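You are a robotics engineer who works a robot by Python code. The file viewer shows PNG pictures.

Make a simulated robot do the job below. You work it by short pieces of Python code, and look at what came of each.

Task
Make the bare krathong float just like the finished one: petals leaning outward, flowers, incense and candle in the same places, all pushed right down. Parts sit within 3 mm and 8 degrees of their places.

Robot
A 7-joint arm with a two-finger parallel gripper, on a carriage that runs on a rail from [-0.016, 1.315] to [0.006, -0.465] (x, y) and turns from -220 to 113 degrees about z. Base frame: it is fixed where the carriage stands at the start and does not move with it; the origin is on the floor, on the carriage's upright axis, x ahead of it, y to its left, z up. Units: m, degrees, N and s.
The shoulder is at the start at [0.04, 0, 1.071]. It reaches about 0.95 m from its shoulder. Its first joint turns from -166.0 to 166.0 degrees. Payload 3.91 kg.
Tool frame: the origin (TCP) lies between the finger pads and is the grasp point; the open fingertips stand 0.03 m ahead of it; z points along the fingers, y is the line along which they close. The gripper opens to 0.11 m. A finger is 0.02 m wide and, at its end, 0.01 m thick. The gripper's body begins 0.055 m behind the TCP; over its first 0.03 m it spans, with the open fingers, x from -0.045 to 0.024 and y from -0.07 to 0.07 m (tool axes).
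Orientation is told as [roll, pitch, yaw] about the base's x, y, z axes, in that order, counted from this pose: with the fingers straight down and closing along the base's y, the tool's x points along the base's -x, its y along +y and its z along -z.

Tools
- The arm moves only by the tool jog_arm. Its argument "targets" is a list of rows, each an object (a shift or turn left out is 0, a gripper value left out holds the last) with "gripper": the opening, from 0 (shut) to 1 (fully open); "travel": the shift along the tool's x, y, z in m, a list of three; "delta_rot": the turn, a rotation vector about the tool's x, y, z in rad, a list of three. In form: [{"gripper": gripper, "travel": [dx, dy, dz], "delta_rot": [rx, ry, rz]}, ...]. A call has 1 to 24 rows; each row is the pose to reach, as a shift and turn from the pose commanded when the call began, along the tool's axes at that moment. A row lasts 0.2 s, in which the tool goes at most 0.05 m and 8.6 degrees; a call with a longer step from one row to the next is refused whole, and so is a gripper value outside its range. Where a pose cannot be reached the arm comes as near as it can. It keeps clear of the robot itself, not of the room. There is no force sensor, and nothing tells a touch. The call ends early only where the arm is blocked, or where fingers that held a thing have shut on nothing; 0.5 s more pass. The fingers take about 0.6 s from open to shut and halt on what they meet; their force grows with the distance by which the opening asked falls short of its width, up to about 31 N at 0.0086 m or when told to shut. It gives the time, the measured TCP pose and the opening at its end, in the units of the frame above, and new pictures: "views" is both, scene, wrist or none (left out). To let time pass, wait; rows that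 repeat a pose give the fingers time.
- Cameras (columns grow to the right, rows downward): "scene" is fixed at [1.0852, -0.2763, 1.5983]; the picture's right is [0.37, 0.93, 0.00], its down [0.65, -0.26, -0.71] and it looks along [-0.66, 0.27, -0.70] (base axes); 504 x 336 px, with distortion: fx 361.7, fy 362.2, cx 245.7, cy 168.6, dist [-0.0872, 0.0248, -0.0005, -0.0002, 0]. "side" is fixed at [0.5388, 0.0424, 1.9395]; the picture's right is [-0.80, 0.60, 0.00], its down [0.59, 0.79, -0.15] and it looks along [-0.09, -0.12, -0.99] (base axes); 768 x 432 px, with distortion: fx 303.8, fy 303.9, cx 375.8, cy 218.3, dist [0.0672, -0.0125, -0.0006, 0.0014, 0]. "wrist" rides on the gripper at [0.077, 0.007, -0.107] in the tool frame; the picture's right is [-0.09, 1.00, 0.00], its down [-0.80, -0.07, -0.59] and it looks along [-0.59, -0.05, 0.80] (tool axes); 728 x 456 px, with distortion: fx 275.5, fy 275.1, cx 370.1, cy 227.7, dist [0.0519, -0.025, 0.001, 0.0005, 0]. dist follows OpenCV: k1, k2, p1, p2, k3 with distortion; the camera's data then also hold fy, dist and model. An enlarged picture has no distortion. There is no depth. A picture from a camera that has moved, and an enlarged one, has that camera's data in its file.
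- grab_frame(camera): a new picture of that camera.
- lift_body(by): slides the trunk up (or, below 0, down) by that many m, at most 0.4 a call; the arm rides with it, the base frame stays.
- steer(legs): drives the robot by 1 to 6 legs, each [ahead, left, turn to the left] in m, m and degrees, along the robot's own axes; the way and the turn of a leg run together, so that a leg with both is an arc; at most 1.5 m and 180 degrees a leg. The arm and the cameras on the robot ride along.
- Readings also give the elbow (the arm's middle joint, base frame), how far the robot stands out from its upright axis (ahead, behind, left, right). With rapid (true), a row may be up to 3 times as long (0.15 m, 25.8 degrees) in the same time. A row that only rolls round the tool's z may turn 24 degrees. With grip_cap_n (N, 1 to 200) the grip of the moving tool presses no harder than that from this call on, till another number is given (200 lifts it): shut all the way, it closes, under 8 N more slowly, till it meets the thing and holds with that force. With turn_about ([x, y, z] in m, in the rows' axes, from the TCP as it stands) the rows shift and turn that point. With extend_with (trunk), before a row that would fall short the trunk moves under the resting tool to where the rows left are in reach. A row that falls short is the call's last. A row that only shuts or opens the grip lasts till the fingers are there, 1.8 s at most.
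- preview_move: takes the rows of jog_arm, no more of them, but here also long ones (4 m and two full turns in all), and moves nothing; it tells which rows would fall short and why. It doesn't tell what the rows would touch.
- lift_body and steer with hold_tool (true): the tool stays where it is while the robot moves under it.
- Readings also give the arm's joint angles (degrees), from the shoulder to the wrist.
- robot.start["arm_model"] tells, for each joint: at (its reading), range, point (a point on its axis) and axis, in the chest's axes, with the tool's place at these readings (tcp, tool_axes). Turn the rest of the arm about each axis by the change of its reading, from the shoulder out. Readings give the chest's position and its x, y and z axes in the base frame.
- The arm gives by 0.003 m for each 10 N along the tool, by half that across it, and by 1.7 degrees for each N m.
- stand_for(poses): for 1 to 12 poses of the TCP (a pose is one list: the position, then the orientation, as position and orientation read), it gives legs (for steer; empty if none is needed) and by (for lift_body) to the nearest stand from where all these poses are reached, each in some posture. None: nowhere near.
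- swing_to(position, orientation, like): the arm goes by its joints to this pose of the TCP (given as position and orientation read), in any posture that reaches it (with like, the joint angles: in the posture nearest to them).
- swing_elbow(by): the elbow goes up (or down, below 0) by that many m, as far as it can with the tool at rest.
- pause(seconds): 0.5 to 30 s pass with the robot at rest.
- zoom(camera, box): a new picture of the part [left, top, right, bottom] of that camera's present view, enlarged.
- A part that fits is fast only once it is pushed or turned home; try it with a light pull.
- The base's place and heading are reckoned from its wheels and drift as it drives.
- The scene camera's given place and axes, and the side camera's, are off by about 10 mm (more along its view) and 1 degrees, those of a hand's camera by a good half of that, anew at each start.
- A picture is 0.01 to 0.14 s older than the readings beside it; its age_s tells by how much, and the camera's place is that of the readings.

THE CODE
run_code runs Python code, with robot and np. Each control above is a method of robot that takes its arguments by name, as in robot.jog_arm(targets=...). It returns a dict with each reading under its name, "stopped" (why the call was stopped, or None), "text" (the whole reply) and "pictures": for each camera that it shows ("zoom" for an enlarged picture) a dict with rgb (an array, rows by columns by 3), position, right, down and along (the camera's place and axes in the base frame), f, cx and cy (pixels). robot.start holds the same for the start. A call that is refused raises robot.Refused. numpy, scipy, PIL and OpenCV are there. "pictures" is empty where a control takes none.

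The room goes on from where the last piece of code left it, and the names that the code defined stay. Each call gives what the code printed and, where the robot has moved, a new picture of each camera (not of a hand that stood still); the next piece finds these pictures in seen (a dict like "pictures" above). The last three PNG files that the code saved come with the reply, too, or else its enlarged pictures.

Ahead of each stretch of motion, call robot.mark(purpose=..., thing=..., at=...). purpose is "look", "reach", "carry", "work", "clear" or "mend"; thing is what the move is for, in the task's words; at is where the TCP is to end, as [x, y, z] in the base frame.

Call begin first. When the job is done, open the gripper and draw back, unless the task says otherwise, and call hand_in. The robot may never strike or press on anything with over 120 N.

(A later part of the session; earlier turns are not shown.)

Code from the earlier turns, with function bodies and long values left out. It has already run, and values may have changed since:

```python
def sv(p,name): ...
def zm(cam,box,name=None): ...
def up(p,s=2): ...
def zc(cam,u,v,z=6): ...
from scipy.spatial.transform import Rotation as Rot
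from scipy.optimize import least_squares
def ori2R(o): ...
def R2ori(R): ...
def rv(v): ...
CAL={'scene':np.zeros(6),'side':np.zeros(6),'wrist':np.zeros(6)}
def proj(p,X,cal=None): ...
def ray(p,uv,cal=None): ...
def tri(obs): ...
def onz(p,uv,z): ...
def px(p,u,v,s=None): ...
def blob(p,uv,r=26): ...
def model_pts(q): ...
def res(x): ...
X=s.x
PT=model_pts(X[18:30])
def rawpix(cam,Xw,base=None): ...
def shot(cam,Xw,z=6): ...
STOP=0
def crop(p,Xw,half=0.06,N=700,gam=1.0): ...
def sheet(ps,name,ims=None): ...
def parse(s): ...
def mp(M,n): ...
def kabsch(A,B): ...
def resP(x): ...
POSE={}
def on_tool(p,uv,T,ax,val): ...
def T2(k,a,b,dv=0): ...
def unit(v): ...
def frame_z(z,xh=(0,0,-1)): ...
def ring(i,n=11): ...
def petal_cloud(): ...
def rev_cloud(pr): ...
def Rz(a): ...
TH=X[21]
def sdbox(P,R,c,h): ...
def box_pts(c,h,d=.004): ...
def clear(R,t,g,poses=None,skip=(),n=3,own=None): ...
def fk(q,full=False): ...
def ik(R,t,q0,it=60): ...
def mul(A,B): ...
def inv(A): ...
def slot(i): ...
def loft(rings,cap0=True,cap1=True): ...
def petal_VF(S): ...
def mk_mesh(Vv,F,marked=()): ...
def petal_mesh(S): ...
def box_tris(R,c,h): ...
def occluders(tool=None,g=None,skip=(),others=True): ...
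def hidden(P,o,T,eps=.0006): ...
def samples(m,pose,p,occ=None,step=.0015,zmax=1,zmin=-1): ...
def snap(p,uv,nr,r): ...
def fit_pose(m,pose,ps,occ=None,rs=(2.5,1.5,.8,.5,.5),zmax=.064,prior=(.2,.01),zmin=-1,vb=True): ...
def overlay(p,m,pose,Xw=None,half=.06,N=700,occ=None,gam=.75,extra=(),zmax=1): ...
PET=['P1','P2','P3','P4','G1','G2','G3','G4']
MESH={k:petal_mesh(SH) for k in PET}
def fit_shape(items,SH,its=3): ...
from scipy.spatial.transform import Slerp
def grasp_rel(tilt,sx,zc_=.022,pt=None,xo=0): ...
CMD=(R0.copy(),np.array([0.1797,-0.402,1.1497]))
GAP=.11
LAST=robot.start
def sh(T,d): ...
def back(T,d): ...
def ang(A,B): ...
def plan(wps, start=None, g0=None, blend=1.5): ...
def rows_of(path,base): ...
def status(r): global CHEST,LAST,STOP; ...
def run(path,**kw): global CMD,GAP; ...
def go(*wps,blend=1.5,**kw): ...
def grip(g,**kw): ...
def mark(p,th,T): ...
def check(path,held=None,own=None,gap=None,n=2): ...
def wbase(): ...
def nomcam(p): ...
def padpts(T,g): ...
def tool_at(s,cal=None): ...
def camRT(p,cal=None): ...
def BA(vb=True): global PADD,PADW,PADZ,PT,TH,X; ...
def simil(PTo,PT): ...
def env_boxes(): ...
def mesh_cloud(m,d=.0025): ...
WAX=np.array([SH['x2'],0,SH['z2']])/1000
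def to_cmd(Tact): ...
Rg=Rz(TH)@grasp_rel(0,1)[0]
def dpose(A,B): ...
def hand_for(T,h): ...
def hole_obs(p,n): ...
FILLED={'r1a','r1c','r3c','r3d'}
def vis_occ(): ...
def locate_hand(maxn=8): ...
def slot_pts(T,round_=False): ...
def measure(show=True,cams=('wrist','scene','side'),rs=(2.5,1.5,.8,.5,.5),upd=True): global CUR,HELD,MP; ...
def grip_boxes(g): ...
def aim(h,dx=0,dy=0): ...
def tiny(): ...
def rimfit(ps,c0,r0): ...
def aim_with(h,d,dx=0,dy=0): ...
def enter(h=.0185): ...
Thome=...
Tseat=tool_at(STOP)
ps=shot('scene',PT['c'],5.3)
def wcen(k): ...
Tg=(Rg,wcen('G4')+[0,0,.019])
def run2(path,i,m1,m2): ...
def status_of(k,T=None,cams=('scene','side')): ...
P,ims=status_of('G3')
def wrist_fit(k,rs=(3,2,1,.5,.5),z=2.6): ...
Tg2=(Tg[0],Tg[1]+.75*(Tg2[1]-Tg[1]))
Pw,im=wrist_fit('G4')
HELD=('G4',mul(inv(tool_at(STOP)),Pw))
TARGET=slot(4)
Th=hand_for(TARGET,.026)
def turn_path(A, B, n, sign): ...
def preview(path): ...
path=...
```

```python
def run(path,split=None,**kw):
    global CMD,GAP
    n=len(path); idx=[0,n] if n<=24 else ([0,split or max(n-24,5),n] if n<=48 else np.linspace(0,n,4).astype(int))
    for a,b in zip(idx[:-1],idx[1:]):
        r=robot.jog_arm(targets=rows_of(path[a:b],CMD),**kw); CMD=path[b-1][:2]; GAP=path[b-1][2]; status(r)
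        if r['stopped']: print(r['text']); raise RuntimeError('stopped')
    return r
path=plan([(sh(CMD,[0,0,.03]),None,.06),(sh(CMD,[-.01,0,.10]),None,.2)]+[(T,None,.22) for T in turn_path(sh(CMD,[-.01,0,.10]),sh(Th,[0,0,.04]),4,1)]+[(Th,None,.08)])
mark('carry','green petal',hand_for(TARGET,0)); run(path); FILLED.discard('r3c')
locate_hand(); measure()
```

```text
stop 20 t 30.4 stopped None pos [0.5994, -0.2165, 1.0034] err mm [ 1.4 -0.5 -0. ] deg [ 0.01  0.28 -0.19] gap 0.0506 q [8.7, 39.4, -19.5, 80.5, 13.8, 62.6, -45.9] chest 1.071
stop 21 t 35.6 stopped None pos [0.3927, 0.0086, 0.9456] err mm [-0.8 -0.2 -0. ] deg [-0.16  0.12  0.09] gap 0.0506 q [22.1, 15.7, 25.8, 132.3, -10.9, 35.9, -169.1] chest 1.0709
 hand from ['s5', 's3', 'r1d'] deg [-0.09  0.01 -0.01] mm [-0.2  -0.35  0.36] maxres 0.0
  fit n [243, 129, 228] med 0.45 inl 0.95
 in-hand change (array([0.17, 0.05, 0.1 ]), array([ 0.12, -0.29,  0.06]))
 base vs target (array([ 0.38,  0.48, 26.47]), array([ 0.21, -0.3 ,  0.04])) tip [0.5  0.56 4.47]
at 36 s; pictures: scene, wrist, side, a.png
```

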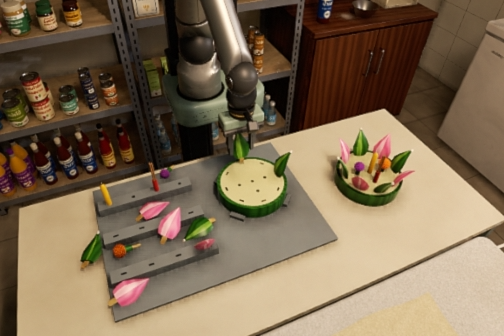

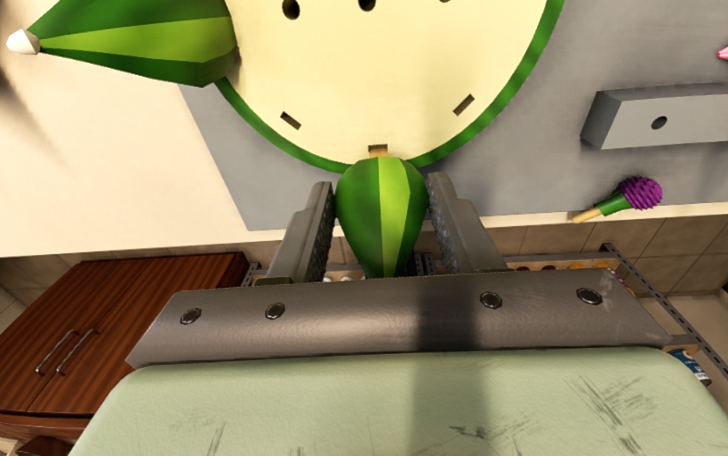

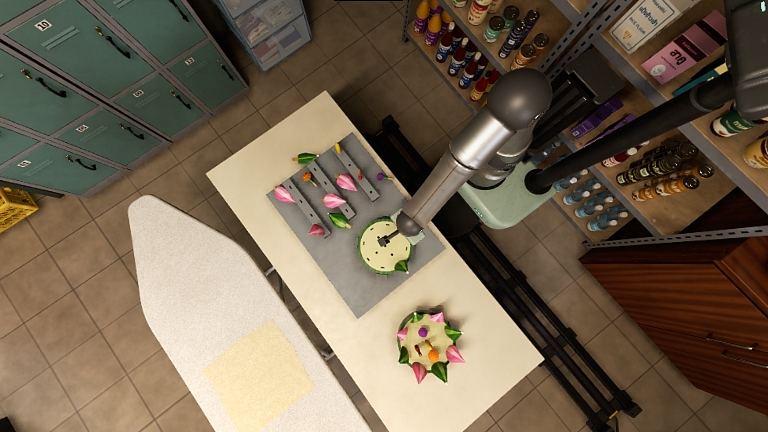

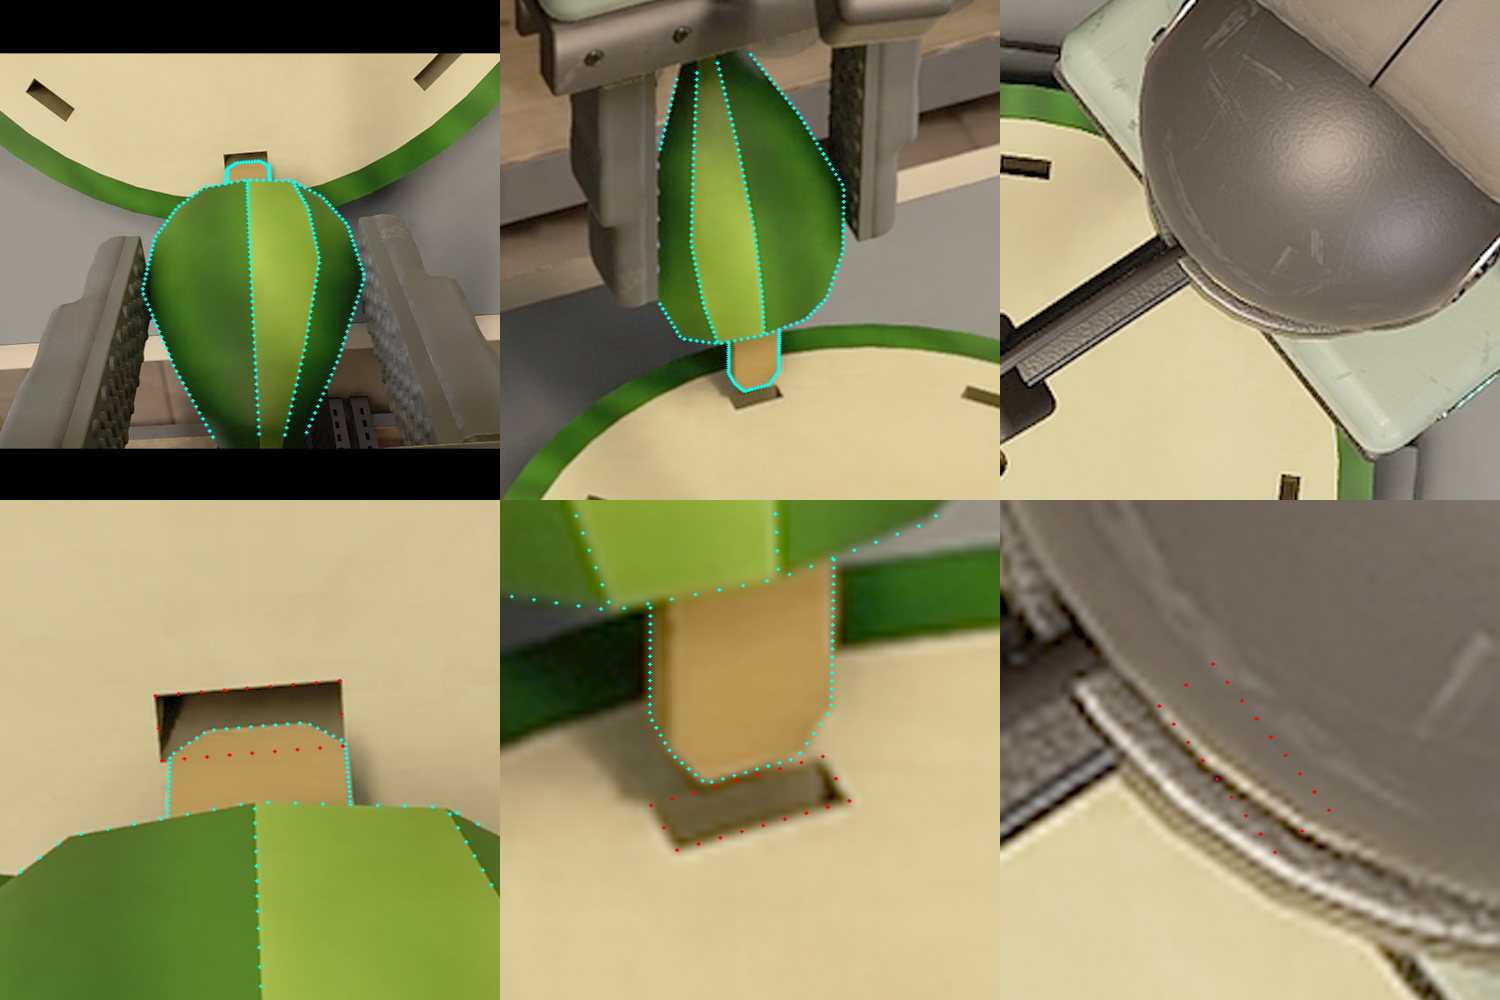

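```python
def aim(h,gain=.75):
    T=to_cmd(mul(mul(TARGET,(np.eye(3),np.array([0,0,h]))),inv(HELD[1]))); e=CUR[1]+CUR[0]@[0,0,-.022]-TARGET[1]
    d=(1-gain)*e[:2]; d*=min(1,.0003/max(np.linalg.norm(d),1e-9))
    return sh(T,[d[0],d[1],0])
def enter(h=.0185):
    go((aim(.0232),None,.015),(aim(h),None,.02),blend=.4); locate_hand(); measure(rs=(2,1,.5,.5),show=False)
    return dpose(CUR,TARGET)[0][2]<20.6
def home(over=.0045):
    global Thome
    Thome=aim(0,.5); go((sh(Thome,[0,0,.002]),None,.04),(sh(Thome,[0,0,-over]),None,.02),blend=.4); locate_hand(); measure(rs=(2,1,.5,.5))
def insert(name):
    mark('work',name,aim(0))
    if enter(): home()
    else: print('NOT IN'); measure()
insert('green petal')
```

```text
stop 22 t 36.6 stopped None pos [0.3929, 0.0091, 0.9376] err mm [-0.6  0.2 -0. ] deg [0.23 0.13 0.21] gap 0.0506 q [22.1, 16.8, 25.6, 132.7, -11.3, 34.4, -168.9] chest 1.0709
 hand from ['s3', 's5', 'r1d'] deg [ 0.19  0.04 -0.03] mm [-0.01 -0.15  0.17] maxres 0.3
  fit n [230, 119, 214] med 0.47 inl 0.93
 in-hand change (array([ 0.02, -0.  , -0.  ]), array([-0.02, -0.16, -0.04]))
 base vs target (array([-0.02, -0.29, 18.3 ]), array([-0.31, -0.19, -0.05])) tip [ 0.05 -0.4  -3.7 ]
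stop 23 t 37.8 stopped None pos [0.3932, 0.0098, 0.9185] err mm [-0.1  0.7  3.7] deg [ 0.24 -0.28 -0.03] gap 0.0506 q [24.3, 20.0, 28.5, 133.5, -17.3, 31.2, -163.2] chest 1.0709
 hand from ['s3', 's5', 'r1d'] deg [ 0.33  0.21 -0.08] mm [ 0.58 -0.02  4.39] maxres 2.6
  fit n [204, 112, 175] med 0.54 inl 0.91
 in-hand change (array([ 0.13, -0.05,  0.41]), array([-0.05, -1.56,  0.06]))
 base vs target (array([-0.3 , -0.49,  0.11]), array([-0.19, -1.73,  0.01])) tip [  0.37  -0.56 -21.88]
at 38 s; pictures: scene, wrist, side, a.png
```

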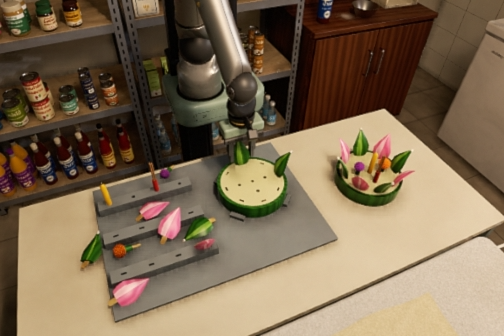

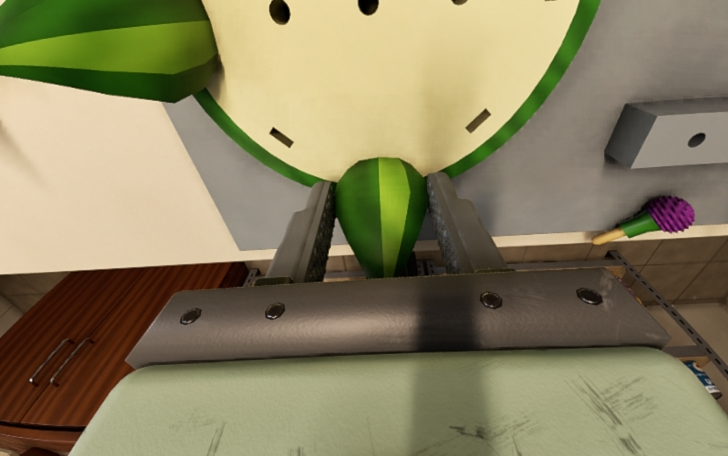

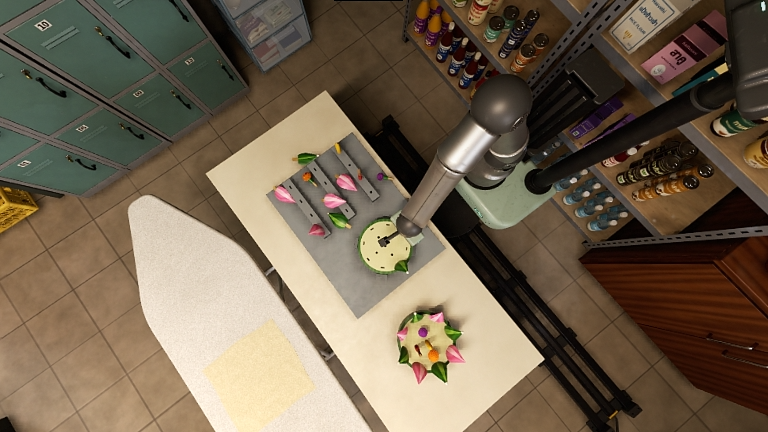

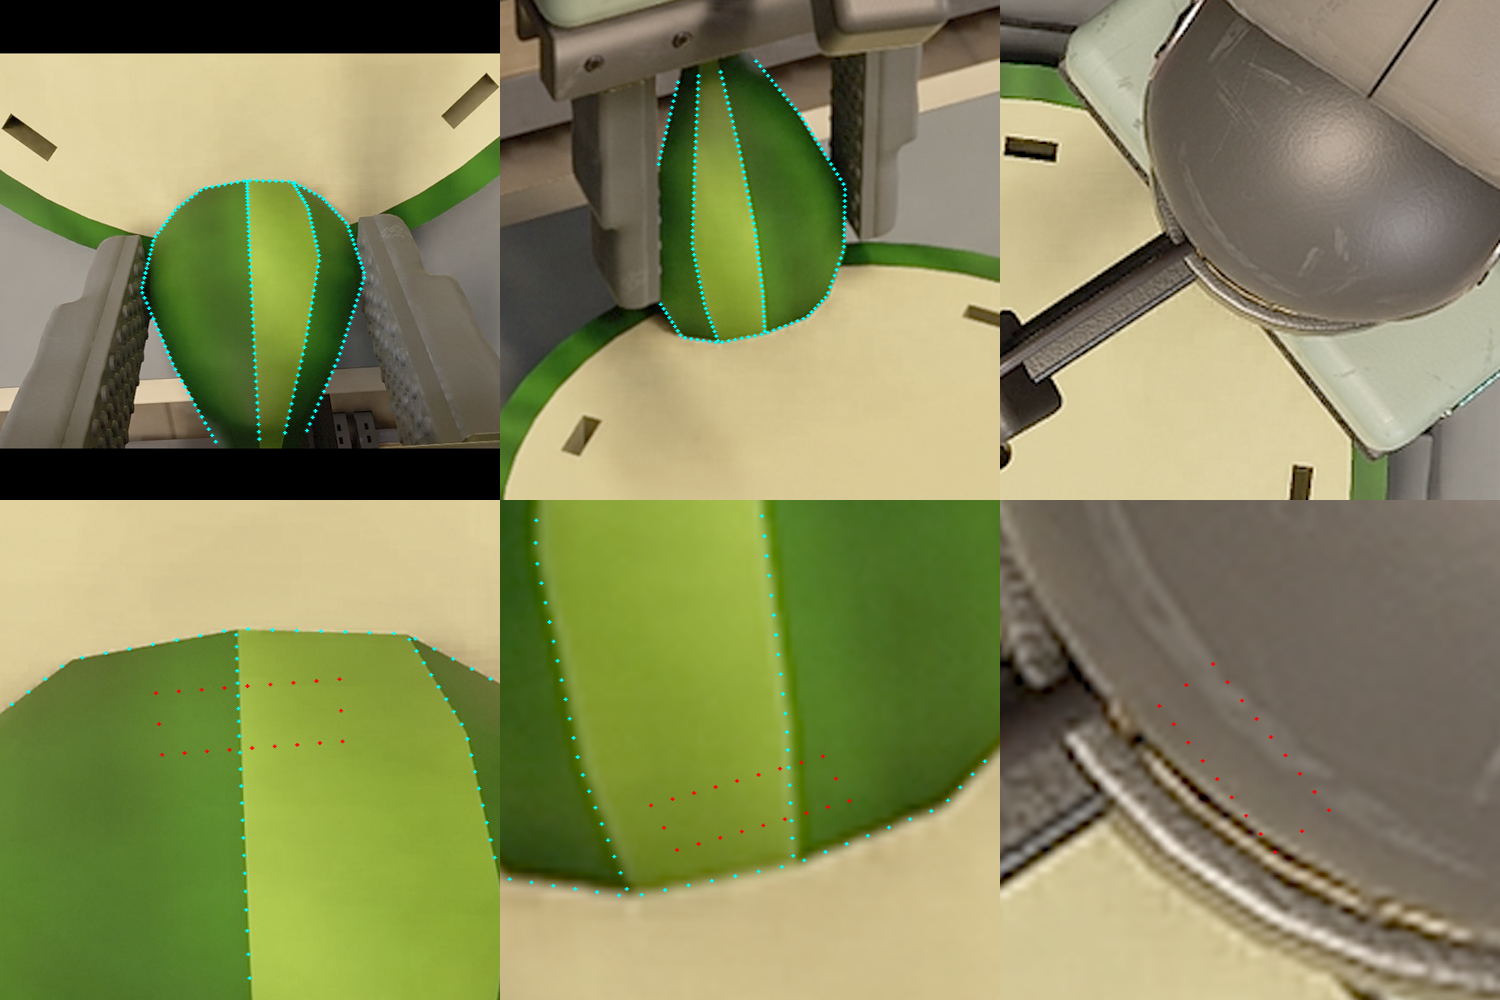

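```python
POSE['G4']=slot(4); FILLED.add('s4')
def grip_boxes(g):
    B={}
    def bx(x0,x1,y0,y1,z0,z1): 
        lo=np.array([x0,min(y0,y1),z0]);hi=np.array([x1,max(y0,y1),z1]); return (lo+hi)/2,(hi-lo)/2
    for s,n in ((1,'+'),(-1,'-')):
        B['tip'+n]=bx(-.01,.01,s*g/2,s*(g/2+.0102),.003,.030)
        B['fin'+n]=bx(-.0105,.0105,s*g/2,s*(g/2+.015),-.07,.003)
    B['body']=bx(-.024,.024,-.063,.063,-.11,-.055); B['box']=bx(-.046,-.024,-.02,.02,-.115,-.06)
    B['cam']=(np.array([.087,.007,-.12]),np.array([.018,.015,.02])); B['brk']=(np.array([.05,.005,-.12]),np.array([.02,.008,.007])); B['wrist']=(np.array([0,0,-.18]),np.array([.04,.04,.07]))
    return B
for tilt in (10,20,30):
    for zc_,xo in ((.022,0),(.023,-.002),(.024,-.002)):
        G=grasp_rel(tilt,1,zc_,xo=xo); print(tilt,zc_,xo,clear(*mul(POSE['P2'],G),.06,own='P2'),clear(*mul(slot(3),G),.055,skip=['P2']))
```

```text
10 0.022 0 [(1.8, 'tip+', 'rack2'), (3.9, 'tip-', 'G2'), (4.6, 'tip-', 'board')] [(0.8, 'tip+', 'G4'), (0.9, 'tip-', 'G3'), (7.9, 'fin-', 'G3')]
10 0.023 -0.002 [(3.7, 'tip+', 'rack2'), (3.9, 'tip-', 'G2'), (6.5, 'tip-', 'board')] [(0.8, 'tip+', 'G4'), (0.9, 'tip-', 'G3'), (8.5, 'fin-', 'G3')]
10 0.024 -0.002 [(3.9, 'tip-', 'G2'), (4.4, 'tip+', 'rack2'), (7.3, 'tip-', 'board')] [(1.0, 'tip-', 'G3'), (1.0, 'tip+', 'G4'), (9.1, 'fin+', 'G4')]
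20 0.022 0 [(2.6, 'tip+', 'rack2'), (3.9, 'tip-', 'G2'), (5.4, 'tip-', 'board')] [(1.0, 'tip-', 'G3'), (1.0, 'tip+', 'G4'), (7.8, 'fin+', 'G4')]
20 0.023 -0.002 [(3.9, 'tip-', 'G2'), (4.2, 'tip+', 'rack2'), (7.1, 'tip-', 'board')] [(0.5, 'tip+', 'G4'), (0.9, 'tip-', 'G3'), (8.3, 'fin-', 'G3')]
20 0.024 -0.002 [(3.9, 'tip-', 'G2'), (5.1, 'tip+', 'rack2'), (7.9, 'tip-', 'board')] [(0.8, 'tip+', 'G4'), (0.9, 'tip-', 'G3'), (9.0, 'fin-', 'G3')]
30 0.022 0 [(3.7, 'tip+', 'rack2'), (3.9, 'tip-', 'G2'), (6.5, 'tip-', 'board')] [(1.1, 'tip+', 'G4'), (1.1, 'tip-', 'G3'), (7.2, 'fin+', 'G4')]
30 0.023 -0.002 [(3.9, 'tip-', 'G2'), (5.1, 'tip+', 'rack2'), (7.9, 'tip-', 'board')] [(0.8, 'tip+', 'G4'), (0.9, 'tip-', 'G3'), (7.8, 'fin+', 'G4')]
30 0.024 -0.002 [(4.1, 'tip-', 'G2'), (6.0, 'tip+', 'rack2'), (8.8, 'tip-', 'board')] [(0.8, 'tip+', 'G4'), (0.9, 'tip-', 'G3'), (8.4, 'fin+', 'G4')]
at 38 s; pictures: none, as the robot has not moved
```

```python
def release(name,g=.0545):
    global HELD
    mark('clear',name,back(CMD,.07)); T=tool_at(STOP); dz=max(0,T[1][2]-CMD[1][2]-.001)
    run([(CMD[0],CMD[1]+[0,0,dz],GAP),(CMD[0],CMD[1]+[0,0,dz],g)]); HELD=None
release('green petal',.057)
GREL=grasp_rel(15,1,.022); Tg=mul(POSE['P2'],GREL)
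A=sh(CMD,[0,0,.085]); B=back(Tg,.12)
path=plan([(sh(CMD,[0,0,.02]),None,.08),(A,None,.2),(B,.06,.22),(back(Tg,.022),None,.12)]); check(path); preview(path)
mark('reach','pink petal',Tg); run(path)
P,ims=status_of('G4'); locate_hand(); Pw,im=wrist_fit('P2'); sheet(None,'a.png',ims+[im])
```

```text
stop 24 t 38.6 stopped None pos [0.3947, 0.0085, 0.9191] err mm [ 1.4 -0.6  0.9] deg [-0.17  0.12 -0.02] gap 0.0566 q [23.8, 20.2, 28.1, 133.3, -17.9, 31.5, -162.7] chest 1.0706
rows 15 ik err 0.0 q [ 14.  34.   1. 118. -80.  28. -87.] [((2.1, 0), ('tip+', 'G4')), ((2.7, 0), ('tip-', 'G4')), ((10.1, 14), ('tip+', 'P2')), ((10.1, 14), ('tip-', 'P2')), ((10.2, 14), ('tip-', 'G2'))]
every row is in reach
stop 25 t 42.0 stopped None pos [0.519, -0.211, 0.898] err mm [-0.3  0.  -0.3] deg [ 0.13 -0.22  0.22] gap 0.0595 q [13.4, 33.7, -0.3, 118.5, -80.5, 27.2, -87.0] chest 1.0707
  fit n [214, 212] med 0.36 inl 0.98
G4 vs expected (array([-0.32, -0.69, -0.08]), array([ 0.07, -0.46,  0.06]))
 hand from ['r2b', 'r3c', 'r1b', 'r2a'] deg [ 0.08 -0.03  0.01] mm [-0.54 -2.06 -0.83] maxres 0.2
  fit n [271] med 0.31 inl 1.0
P2 wrist vs model [0.1582 0.0441 0.4015] [ 0.05 -0.   -0.11]
at 42 s; pictures: scene, wrist, side, a.png
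```

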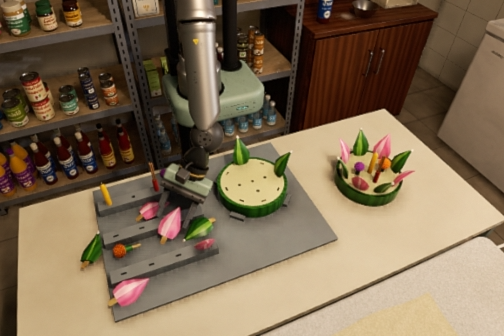

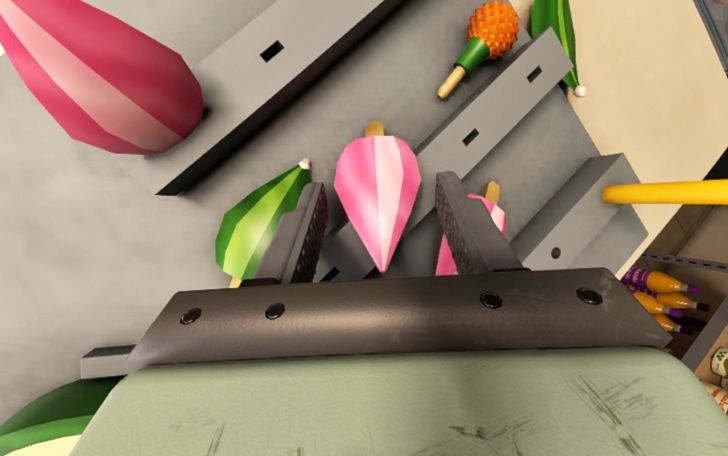

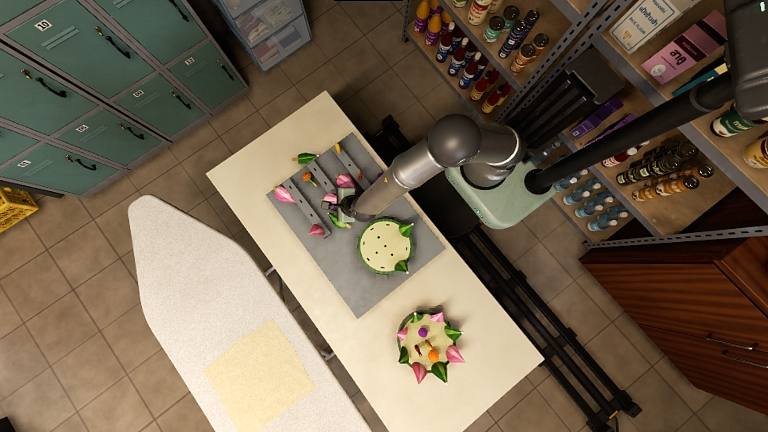

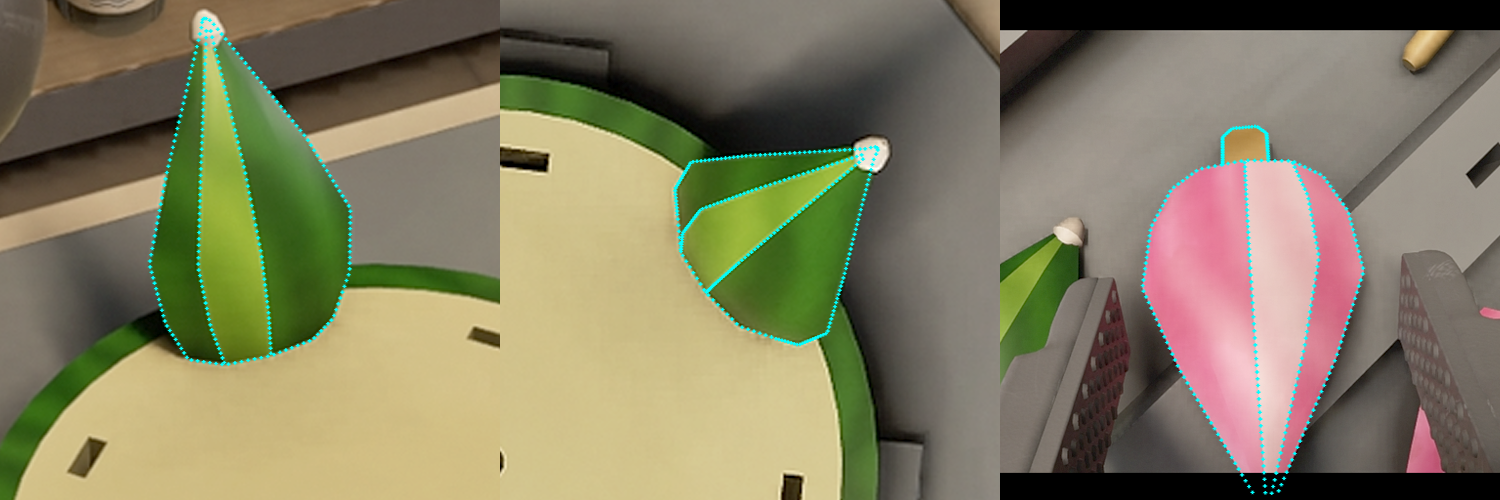

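```python
FL=['c','hi','ho','hp']+['s%d'%i for i in range(8)]
def locate_float(upd=True):
    global PT,TH
    ps=[shot('side',PT['c']),shot('scene',PT['c'],5.3)]; ob=[]; T=vis_occ()
    for p in ps:
        for n in FL:
            if n in FILLED: continue
            if hidden(PT[n]+np.array([[0,0,.0005],[.007,0,.0005],[-.007,0,.0005],[0,.007,.0005],[0,-.007,.0005]]),camRT(p)[1],T).any(): continue
            r=hole_obs(p,n)
            if r is not None and abs(r[1]-60)<4: ob.append((n,p,r[0]))
    def mk(x): q=X[18:30].copy(); q[0]+=x[0];q[1]+=x[1];q[3]+=x[2]; return model_pts(q)
    s=least_squares(lambda x:np.concatenate([(proj(p,mk(x)[n])-b)/.1 for n,p,b in ob]+[x/[.003,.003,.05]]),np.zeros(3),loss='soft_l1')
    print('float shift mm',(s.x[:2]*1000).round(2),'deg',np.degrees(s.x[2]).round(2),'n',len(ob),'maxres',abs(s.fun).max().round(1))
    if upd and len(ob)>=3: PT=mk(s.x); TH=X[21]+s.x[2]
locate_float()
ims=[]
for k,i in (('G3',2),('G4',4)):
    POSE[k]=slot(i); P,im=status_of(k); ims+=im
tiny()
```

```text
float shift mm [-0.03  0.13] deg -0.11 n 20 maxres 1.3
  fit n [206, 190] med 0.54 inl 0.94
G3 vs expected (array([0.18, 0.25, 0.06]), array([-0.01,  1.05, -0.53]))
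  fit n [215, 212] med 0.36 inl 0.98
G4 vs expected (array([-0.35, -0.41, -0.06]), array([ 0.07, -0.44,  0.16]))
at 42 s; pictures: t.png
```

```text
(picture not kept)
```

```python
def corr(T,g=.8):
    T2_=to_cmd(T); return T[0],T[1]+g*(T2_[1]-T[1])
def in_hand(k,rs=(3,2,1,.5,.5)):
    global HELD
    locate_hand(); Pw,im=wrist_fit(k,rs); HELD=(k,mul(inv(tool_at(STOP)),Pw)); print(' in hand vs plan',dpose(HELD[1],inv(GREL))); return im
Tg2=corr(Tg); run(plan([(back(Tg2,.015),None,.05),(Tg2,None,.05)],blend=.8)); grip(.0)
im=in_hand('P2'); sheet(None,'b.png',[im])
TARGET=slot(3); Th=hand_for(TARGET,.026)
def carry_path(Th,lift,sg=0,up_=.075,first=None):
    A=sh(CMD,lift); B=sh(Th,[0,0,up_])
    return plan([(first or sh(CMD,[0,0,.02]),None,.06),(A,None,.2)]+[(T,None,.22) for T in turn_path(A,B,4,sg)]+[(sh(Th,[0,0,.025]),None,.15),(Th,None,.07)])
path=carry_path(Th,[0,0,.11]); check(path,HELD,gap=.052); preview(path)
```

```text
stop 26 t 43.1 stopped None pos [0.5249, -0.2224, 0.8829] err mm [ 0.1 -1.5  2. ] deg [ 0.13 -0.22  0.22] gap 0.0595 q [13.5, 36.4, -1.4, 116.8, -82.9, 26.1, -84.9] chest 1.0707
stop 27 t 43.9 stopped None pos [0.5249, -0.2226, 0.8826] err mm [ 0.1 -1.7  1.7] deg [ 0.13 -0.22  0.22] gap 0.0502 q [13.5, 36.5, -1.4, 116.8, -83.0, 26.0, -84.9] chest 1.0707
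 hand from ['r2b', 'r3c', 'r2a'] deg [-0.02 -0.09  0.02] mm [ 0.07 -1.88  0.81] maxres 0.3
  fit n [257] med 0.33 inl 0.98
P2 wrist vs model [ 0.0454 -0.2995  0.5183] [ 0.2  -0.06  0.25]
 in hand vs plan (array([ 1.01,  0.03, -0.48]), array([ 0.22, -0.15,  0.28]))
rows 16 ik err 0.0 q [  22.   24.   30.  122.   -0.   46. -129.] [((5.6, 0), ('tip+', 'rack2')), ((8.1, 0), ('tip-', 'G2')), ((10.9, 0), ('tip-', 'board')), ((12.0, 0), ('tip-', 'rack2')), ((12.1, 15), ('tip+', 'G4'))]
every row is in reach
at 44 s; pictures: scene, wrist, side, b.png
```

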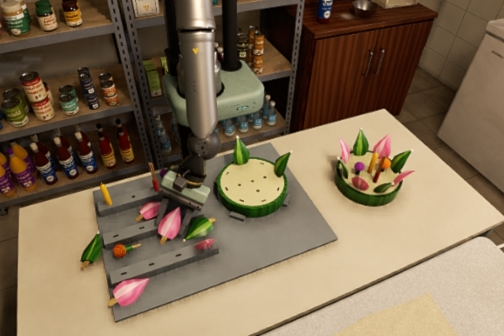

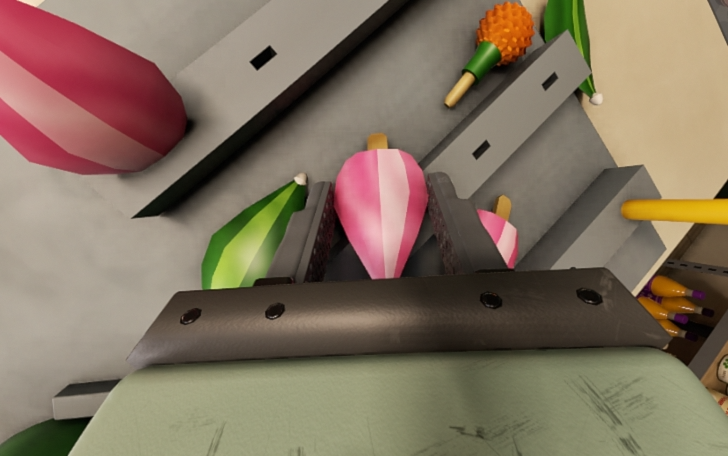

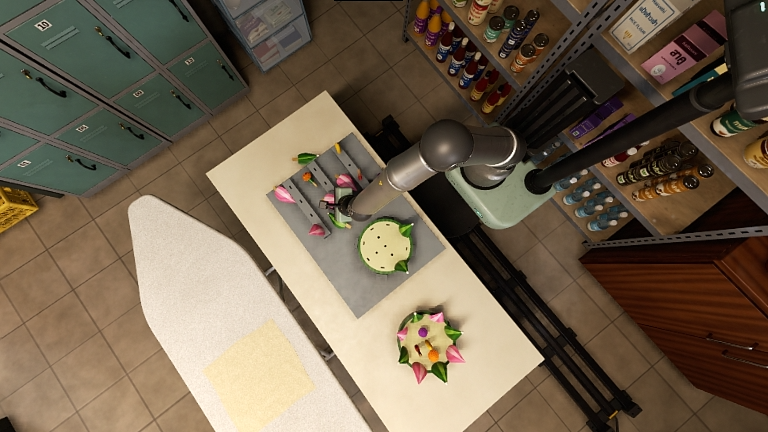

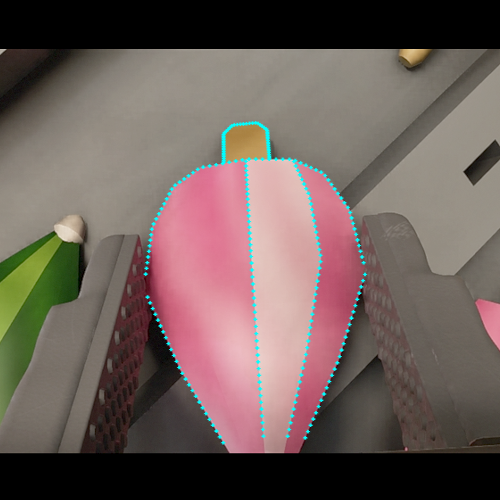

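```python
mark('carry','pink petal',hand_for(TARGET,0)); run(path); locate_hand(); measure()
```

```text
stop 28 t 47.4 stopped None pos [0.4211, 0.0622, 0.9458] err mm [-0.2 -0.5 -2.2] deg [-0.13  0.05  0.09] gap 0.0502 q [22.1, 24.1, 29.8, 121.9, -0.3, 46.2, -128.6] chest 1.0707
 hand from ['ho'] deg [-0.05 -0.02 -0.03] mm [ 0.56 -1.39 -0.39] maxres 0.0
  fit n [255, 116, 189] med 0.38 inl 0.95
 in-hand change (array([ 0.15,  0.06, -0.35]), array([ 0.04,  0.34, -0.03]))
 base vs target (array([-1.27,  0.68, 25.26]), array([ 0.07,  0.39, -0.06])) tip [-1.42  0.7   3.26]
at 47 s; pictures: scene, wrist, side, a.png
```

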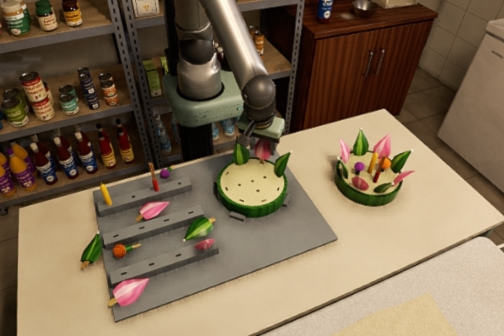

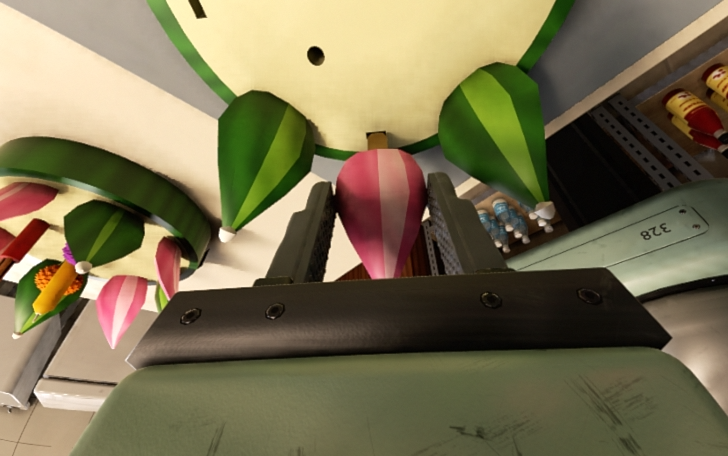

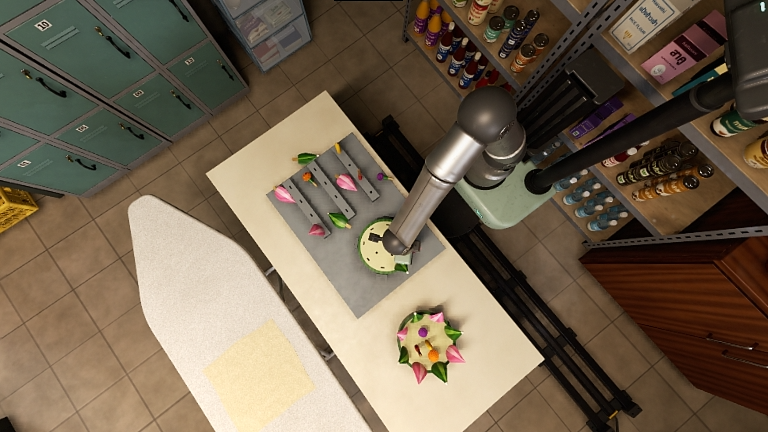

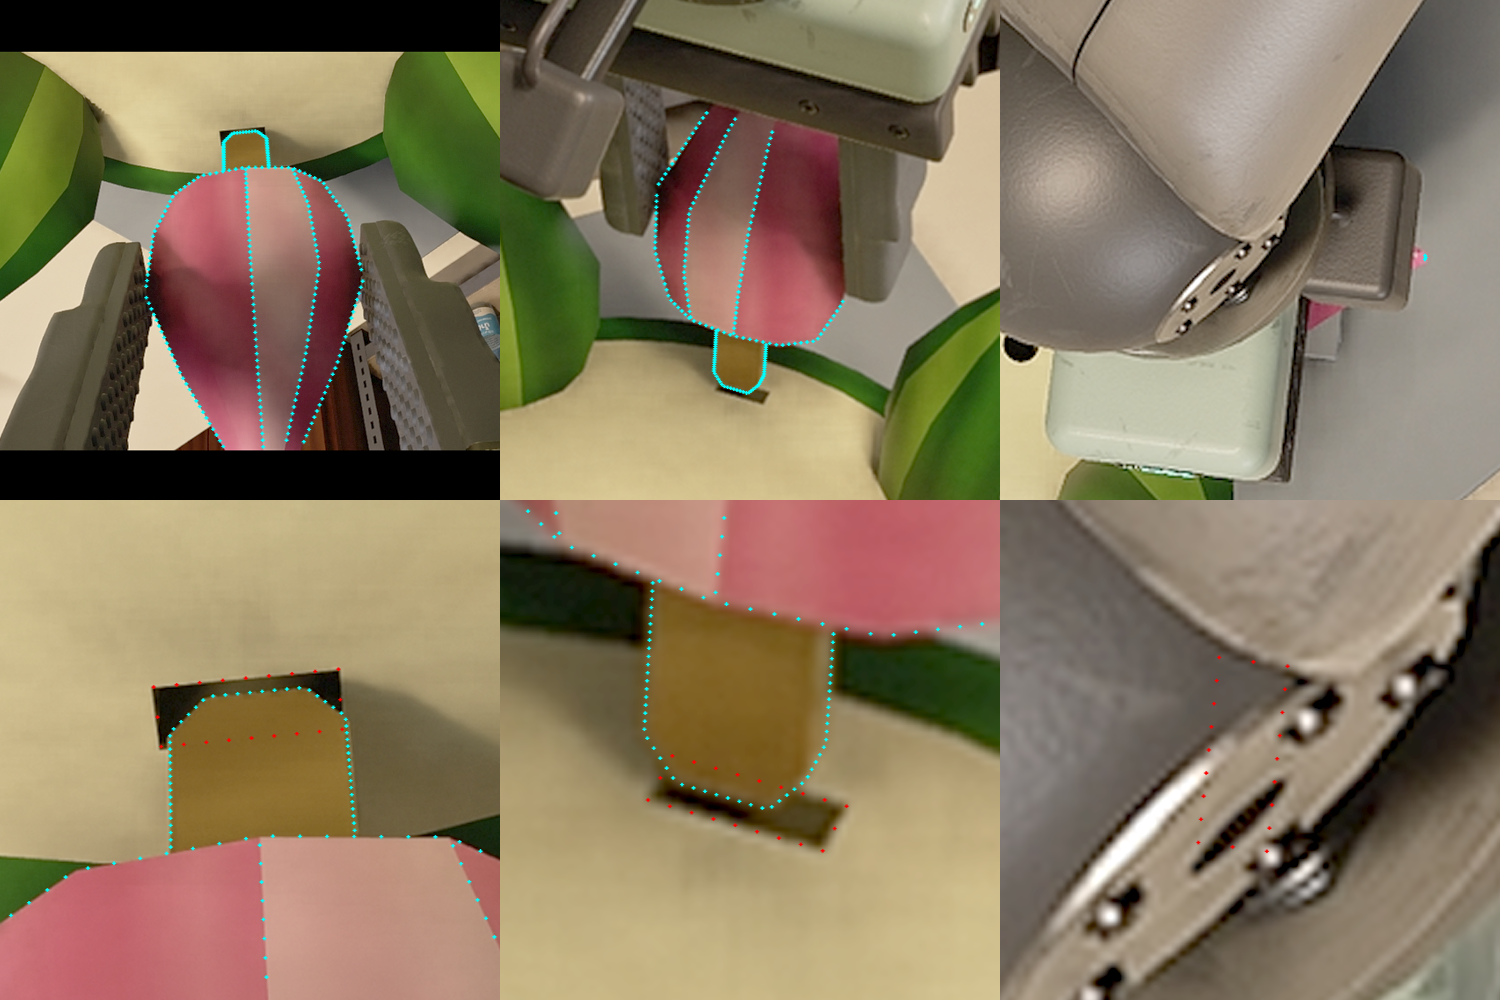

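```python
def rim_obs(p,T):
    a=np.linspace(0,2*np.pi,240,endpoint=False); U=np.c_[np.cos(a),np.sin(a),0*a]; C=PT['c']+[0,0,.0002]; P=C+.087*U
    R,o=camRT(p); uv=proj(p,P); H,W=p['rgb'].shape[:2]
    ok=(((P-o)@R)[:,2]>.03)&(uv[:,0]>15)&(uv[:,0]<W-15)&(uv[:,1]>15)&(uv[:,1]<H-15)
    if ok.sum()==0: return None
    ok[ok]=~(hidden(P[ok]+.004*U[ok],o,T)|hidden(P[ok]-.004*U[ok],o,T))
    if ok.sum()==0: return None
    tg=proj(p,P+1e-4*np.cross([0,0,1],U))-uv; nr=np.c_[-tg[:,1],tg[:,0]]; nr/=np.linalg.norm(nr,axis=1)[:,None]
    k=p['f']/np.median(((P[ok]-o)@R)[:,2])/1000
    q,g=snap(p,uv[ok],nr[ok],3*k); return p,P[ok][g],q[g],nr[ok][g]
def locate_hand(maxn=6):
    CAL.pop(STOP,None)
    e=np.array(LAST['position'])-CMD[1]; x0=np.r_[0,0,0,e*(1 if np.linalg.norm(e)>.003 else 0)]; CAL[STOP]=x0
    wb=wbase(); R,o=camRT(wb); T=vis_occ(); new=[]; near=np.linalg.norm((CMD[1]-PT['c'])[:2])<.11
    for n in sorted(PT,key=lambda n:np.linalg.norm(PT[n]-CMD[1])):
        if n in FILLED or len(new)>=maxn or (near and n[0]=='r'): continue
        Y=(PT[n]-o)@R
        if Y[2]<.03 or abs(Y[0]/Y[2])>1.25 or abs(Y[1]/Y[2])>.8: continue
        if hidden(PT[n]+np.array([[0,0,.0005],[.005,0,.0005],[-.005,0,.0005],[0,.005,.0005],[0,-.005,.0005]]),o,T).any(): continue
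        p=shot('wrist',PT[n],4); r=hole_obs(p,n)
        if r is not None: new.append((n,p,r[0]))
    rims=[]
    if np.linalg.norm((CMD[1]-PT['c'])[:2])<.25:
        for u in (200,530):
            p=zc('wrist',u,110,2); p['stop']=STOP; r=rim_obs(p,T)
            if r is not None and len(r[1])>3: rims.append(r)
    def f(x):
        cal=dict(CAL); cal[STOP]=x
        return np.concatenate([(proj(p,PT[n],cal)-b)/.3 for n,p,b in new]+[((proj(p,P,cal)-q)*nr).sum(1)/.8 for p,P,q,nr in rims]+[(x-x0)/np.array([.003]*3+[.0012]*3)])
    s=least_squares(f,x0,loss='soft_l1'); s=least_squares(f,s.x,loss='cauchy'); CAL[STOP]=s.x
    print(' hand from',[n for n,_,_ in new],[len(r[1]) for r in rims],'deg',np.degrees(s.x[:3]).round(2),'mm',(s.x[3:]*1000).round(2),'inl',(abs(s.fun)<1.5).mean().round(2))
locate_hand(); measure(show=False)
P2_=fit_pose(MESH['P2'],CUR,MP[:2],occluders(tool_at(STOP),.0526,skip=['P2'])); print(dpose(P2_,TARGET)); tiny()
```

```text
hand from ['ho'] [31, 24] deg [-0.01  0.07 -0.05] mm [ 0.66 -1.37 -0.47] inl 0.98
  fit n [253, 116, 186] med 0.42 inl 0.94
 in-hand change (array([-0.07,  0.01,  0.1 ]), array([ 0.  , -0.01, -0.02]))
 base vs target (array([-1.31,  0.63, 25.28]), array([ 0.1 ,  0.28, -0.1 ])) tip [-1.42  0.67  3.28]
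  fit n [257, 110] med 0.57 inl 0.92
(array([-1.55,  0.66, 25.37]), array([ 0.23,  2.65, -0.06]))
at 47 s; pictures: t.png
```

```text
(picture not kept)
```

```python
insert('pink petal')
```

```text
stop 29 t 48.3 stopped None pos [0.423, 0.0642, 0.9408] err mm [ 2.   0.6 -0.4] deg [ 0.02 -0.21  0.08] gap 0.0502 q [22.1, 24.8, 29.9, 122.2, -0.1, 45.1, -128.8] chest 1.0707
 hand from ['ho'] [29, 22] deg [ 0.14 -0.08  0.03] mm [ 0.59 -0.53  0.72] inl 1.0
  fit n [242, 106, 177] med 0.45 inl 0.93
 in-hand change (array([ 0.18, -0.01, -0.22]), array([ 0.01, -0.02, -0.01]))
 base vs target (array([ 0.55, -0.61, 19.47]), array([-0.2 , -0.02,  0.07])) tip [ 0.56 -0.69 -2.53]
stop 30 t 49.5 stopped None pos [0.4216, 0.0634, 0.9228] err mm [0.5 0.2 5.6] deg [-0.09  0.07  0.18] gap 0.0502 q [20.9, 27.5, 28.8, 122.3, -1.8, 42.8, -127.7] chest 1.0722
 hand from ['ho'] [28, 22] deg [-0.04 -0.01  0.01] mm [0.46 0.21 4.87] inl 1.0
  fit n [203, 99, 134] med 0.42 inl 0.96
 in-hand change (array([-0.02,  0.03,  0.02]), array([ 0.09, -0.15,  0.12]))
 base vs target (array([ 0.72, -0.49, -0.32]), array([ 0.26, -0.08,  0.1 ])) tip [  0.75  -0.39 -22.32]
at 50 s; pictures: scene, wrist, side, a.png
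```

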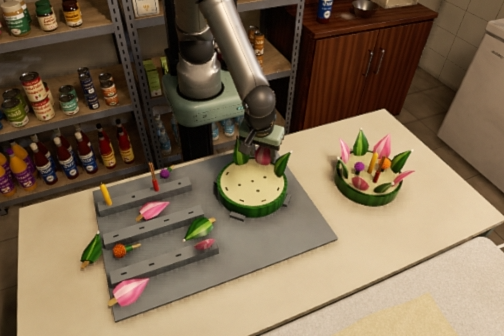

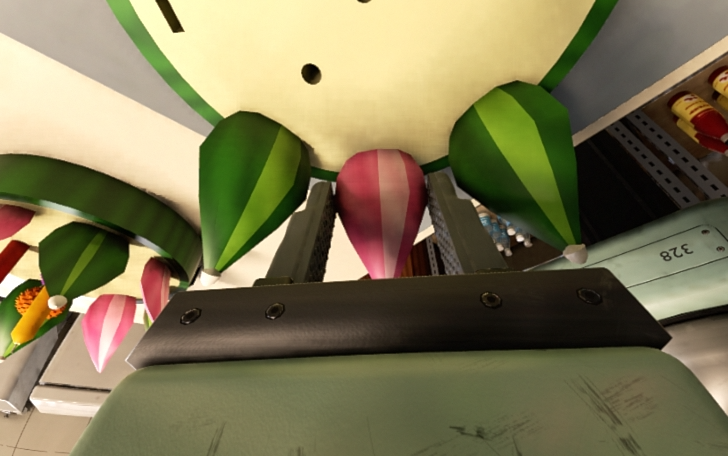

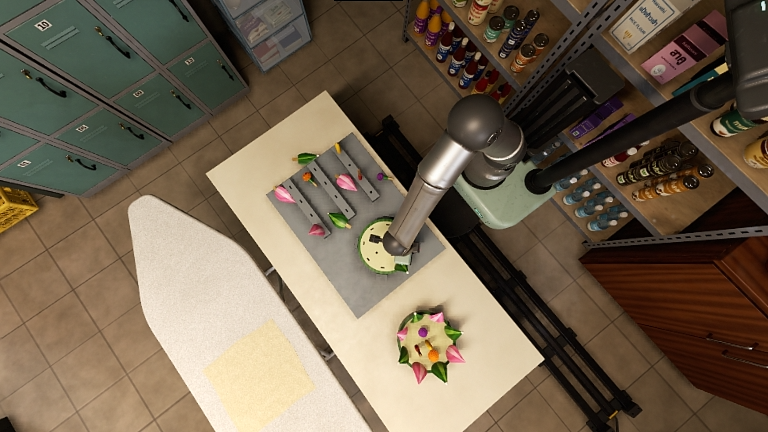

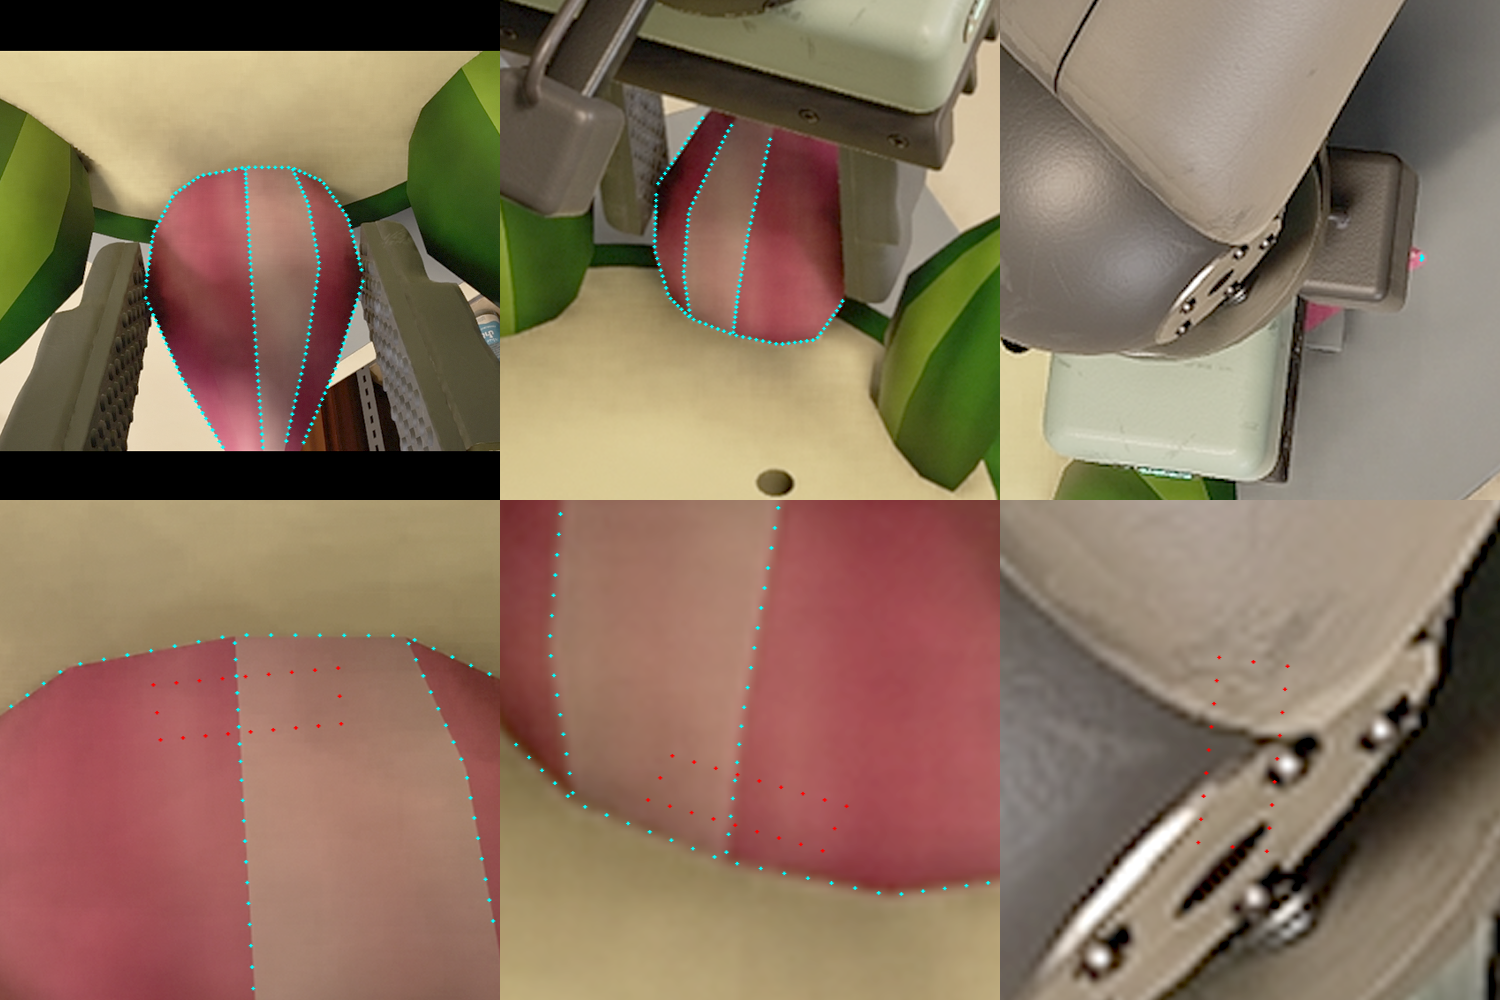

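```python
POSE['P2']=slot(3); FILLED.add('s3')
release('pink petal',.055)
def reach_path(Tg,g,hov=.022,app=.085,sg=0,out=.085,vert=False):
    A=sh(CMD,[0,0,out]); B=sh(back(Tg,hov),[0,0,app-hov]) if vert else back(Tg,app)
    tp=turn_path(A,B,4,sg); gs=np.linspace(GAP,g,5)[1:]
    return plan([(sh(CMD,[0,0,.018]),None,.07),(A,None,.2)]+[(T,gg,.23) for T,gg in zip(tp,gs)]+[(back(Tg,hov),None,.12)])
GREL=grasp_rel(0,1,.019); Tg=(Rg,wcen('P4')+[0,0,.019])
path=reach_path(sh(Tg,[0,.0015,0]),.062); check(path)
mark('reach','pink petal',Tg); run(path)
locate_float(); POSE['P2']=slot(3); P,ims=status_of('P2'); locate_hand(); Pw,im=wrist_fit('P4'); sheet(None,'a.png',ims+[im])
```

```text
stop 31 t 50.3 stopped None pos [0.4209, 0.0627, 0.9217] err mm [-0.2 -0.5  0.6] deg [-0.03  0.01  0.16] gap 0.0548 q [21.2, 27.4, 28.9, 122.5, -1.7, 42.8, -128.0] chest 1.0718
rows 24 ik err 0.0 q [ 12.  45.  -7.  81.   6.  54. -21.] [((1.1, 0), ('tip-', 'G3')), ((1.3, 0), ('tip+', 'G4')), ((1.3, 0), ('tip+', 'P2')), ((1.6, 0), ('tip-', 'P2')), ((7.7, 23), ('tip-', 'P4'))]
stop 32 t 55.6 stopped None pos [0.6245, -0.1717, 0.9254] err mm [-1.1  0.6 -1.8] deg [-0.1  -0.   -0.18] gap 0.0604 q [12.4, 45.3, -6.3, 80.9, 5.4, 54.0, -20.3] chest 1.0719
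float shift mm [0.27 0.08] deg -0.03 n 17 maxres 0.9
  fit n [219, 219] med 0.37 inl 0.98
P2 vs expected (array([ 0.27, -0.43,  0.1 ]), array([0.04, 1.7 , 0.1 ]))
 hand from ['r3c', 'r3b', 'r3a'] [5] deg [-0.1  -0.01  0.02] mm [ 0.04 -0.38 -1.58] inl 1.0
  fit n [219] med 0.22 inl 1.0
P4 wrist vs model [ 0.3515 -0.17   -0.5555] [-0.19  0.06  0.04]
at 56 s; pictures: scene, wrist, side, a.png
```

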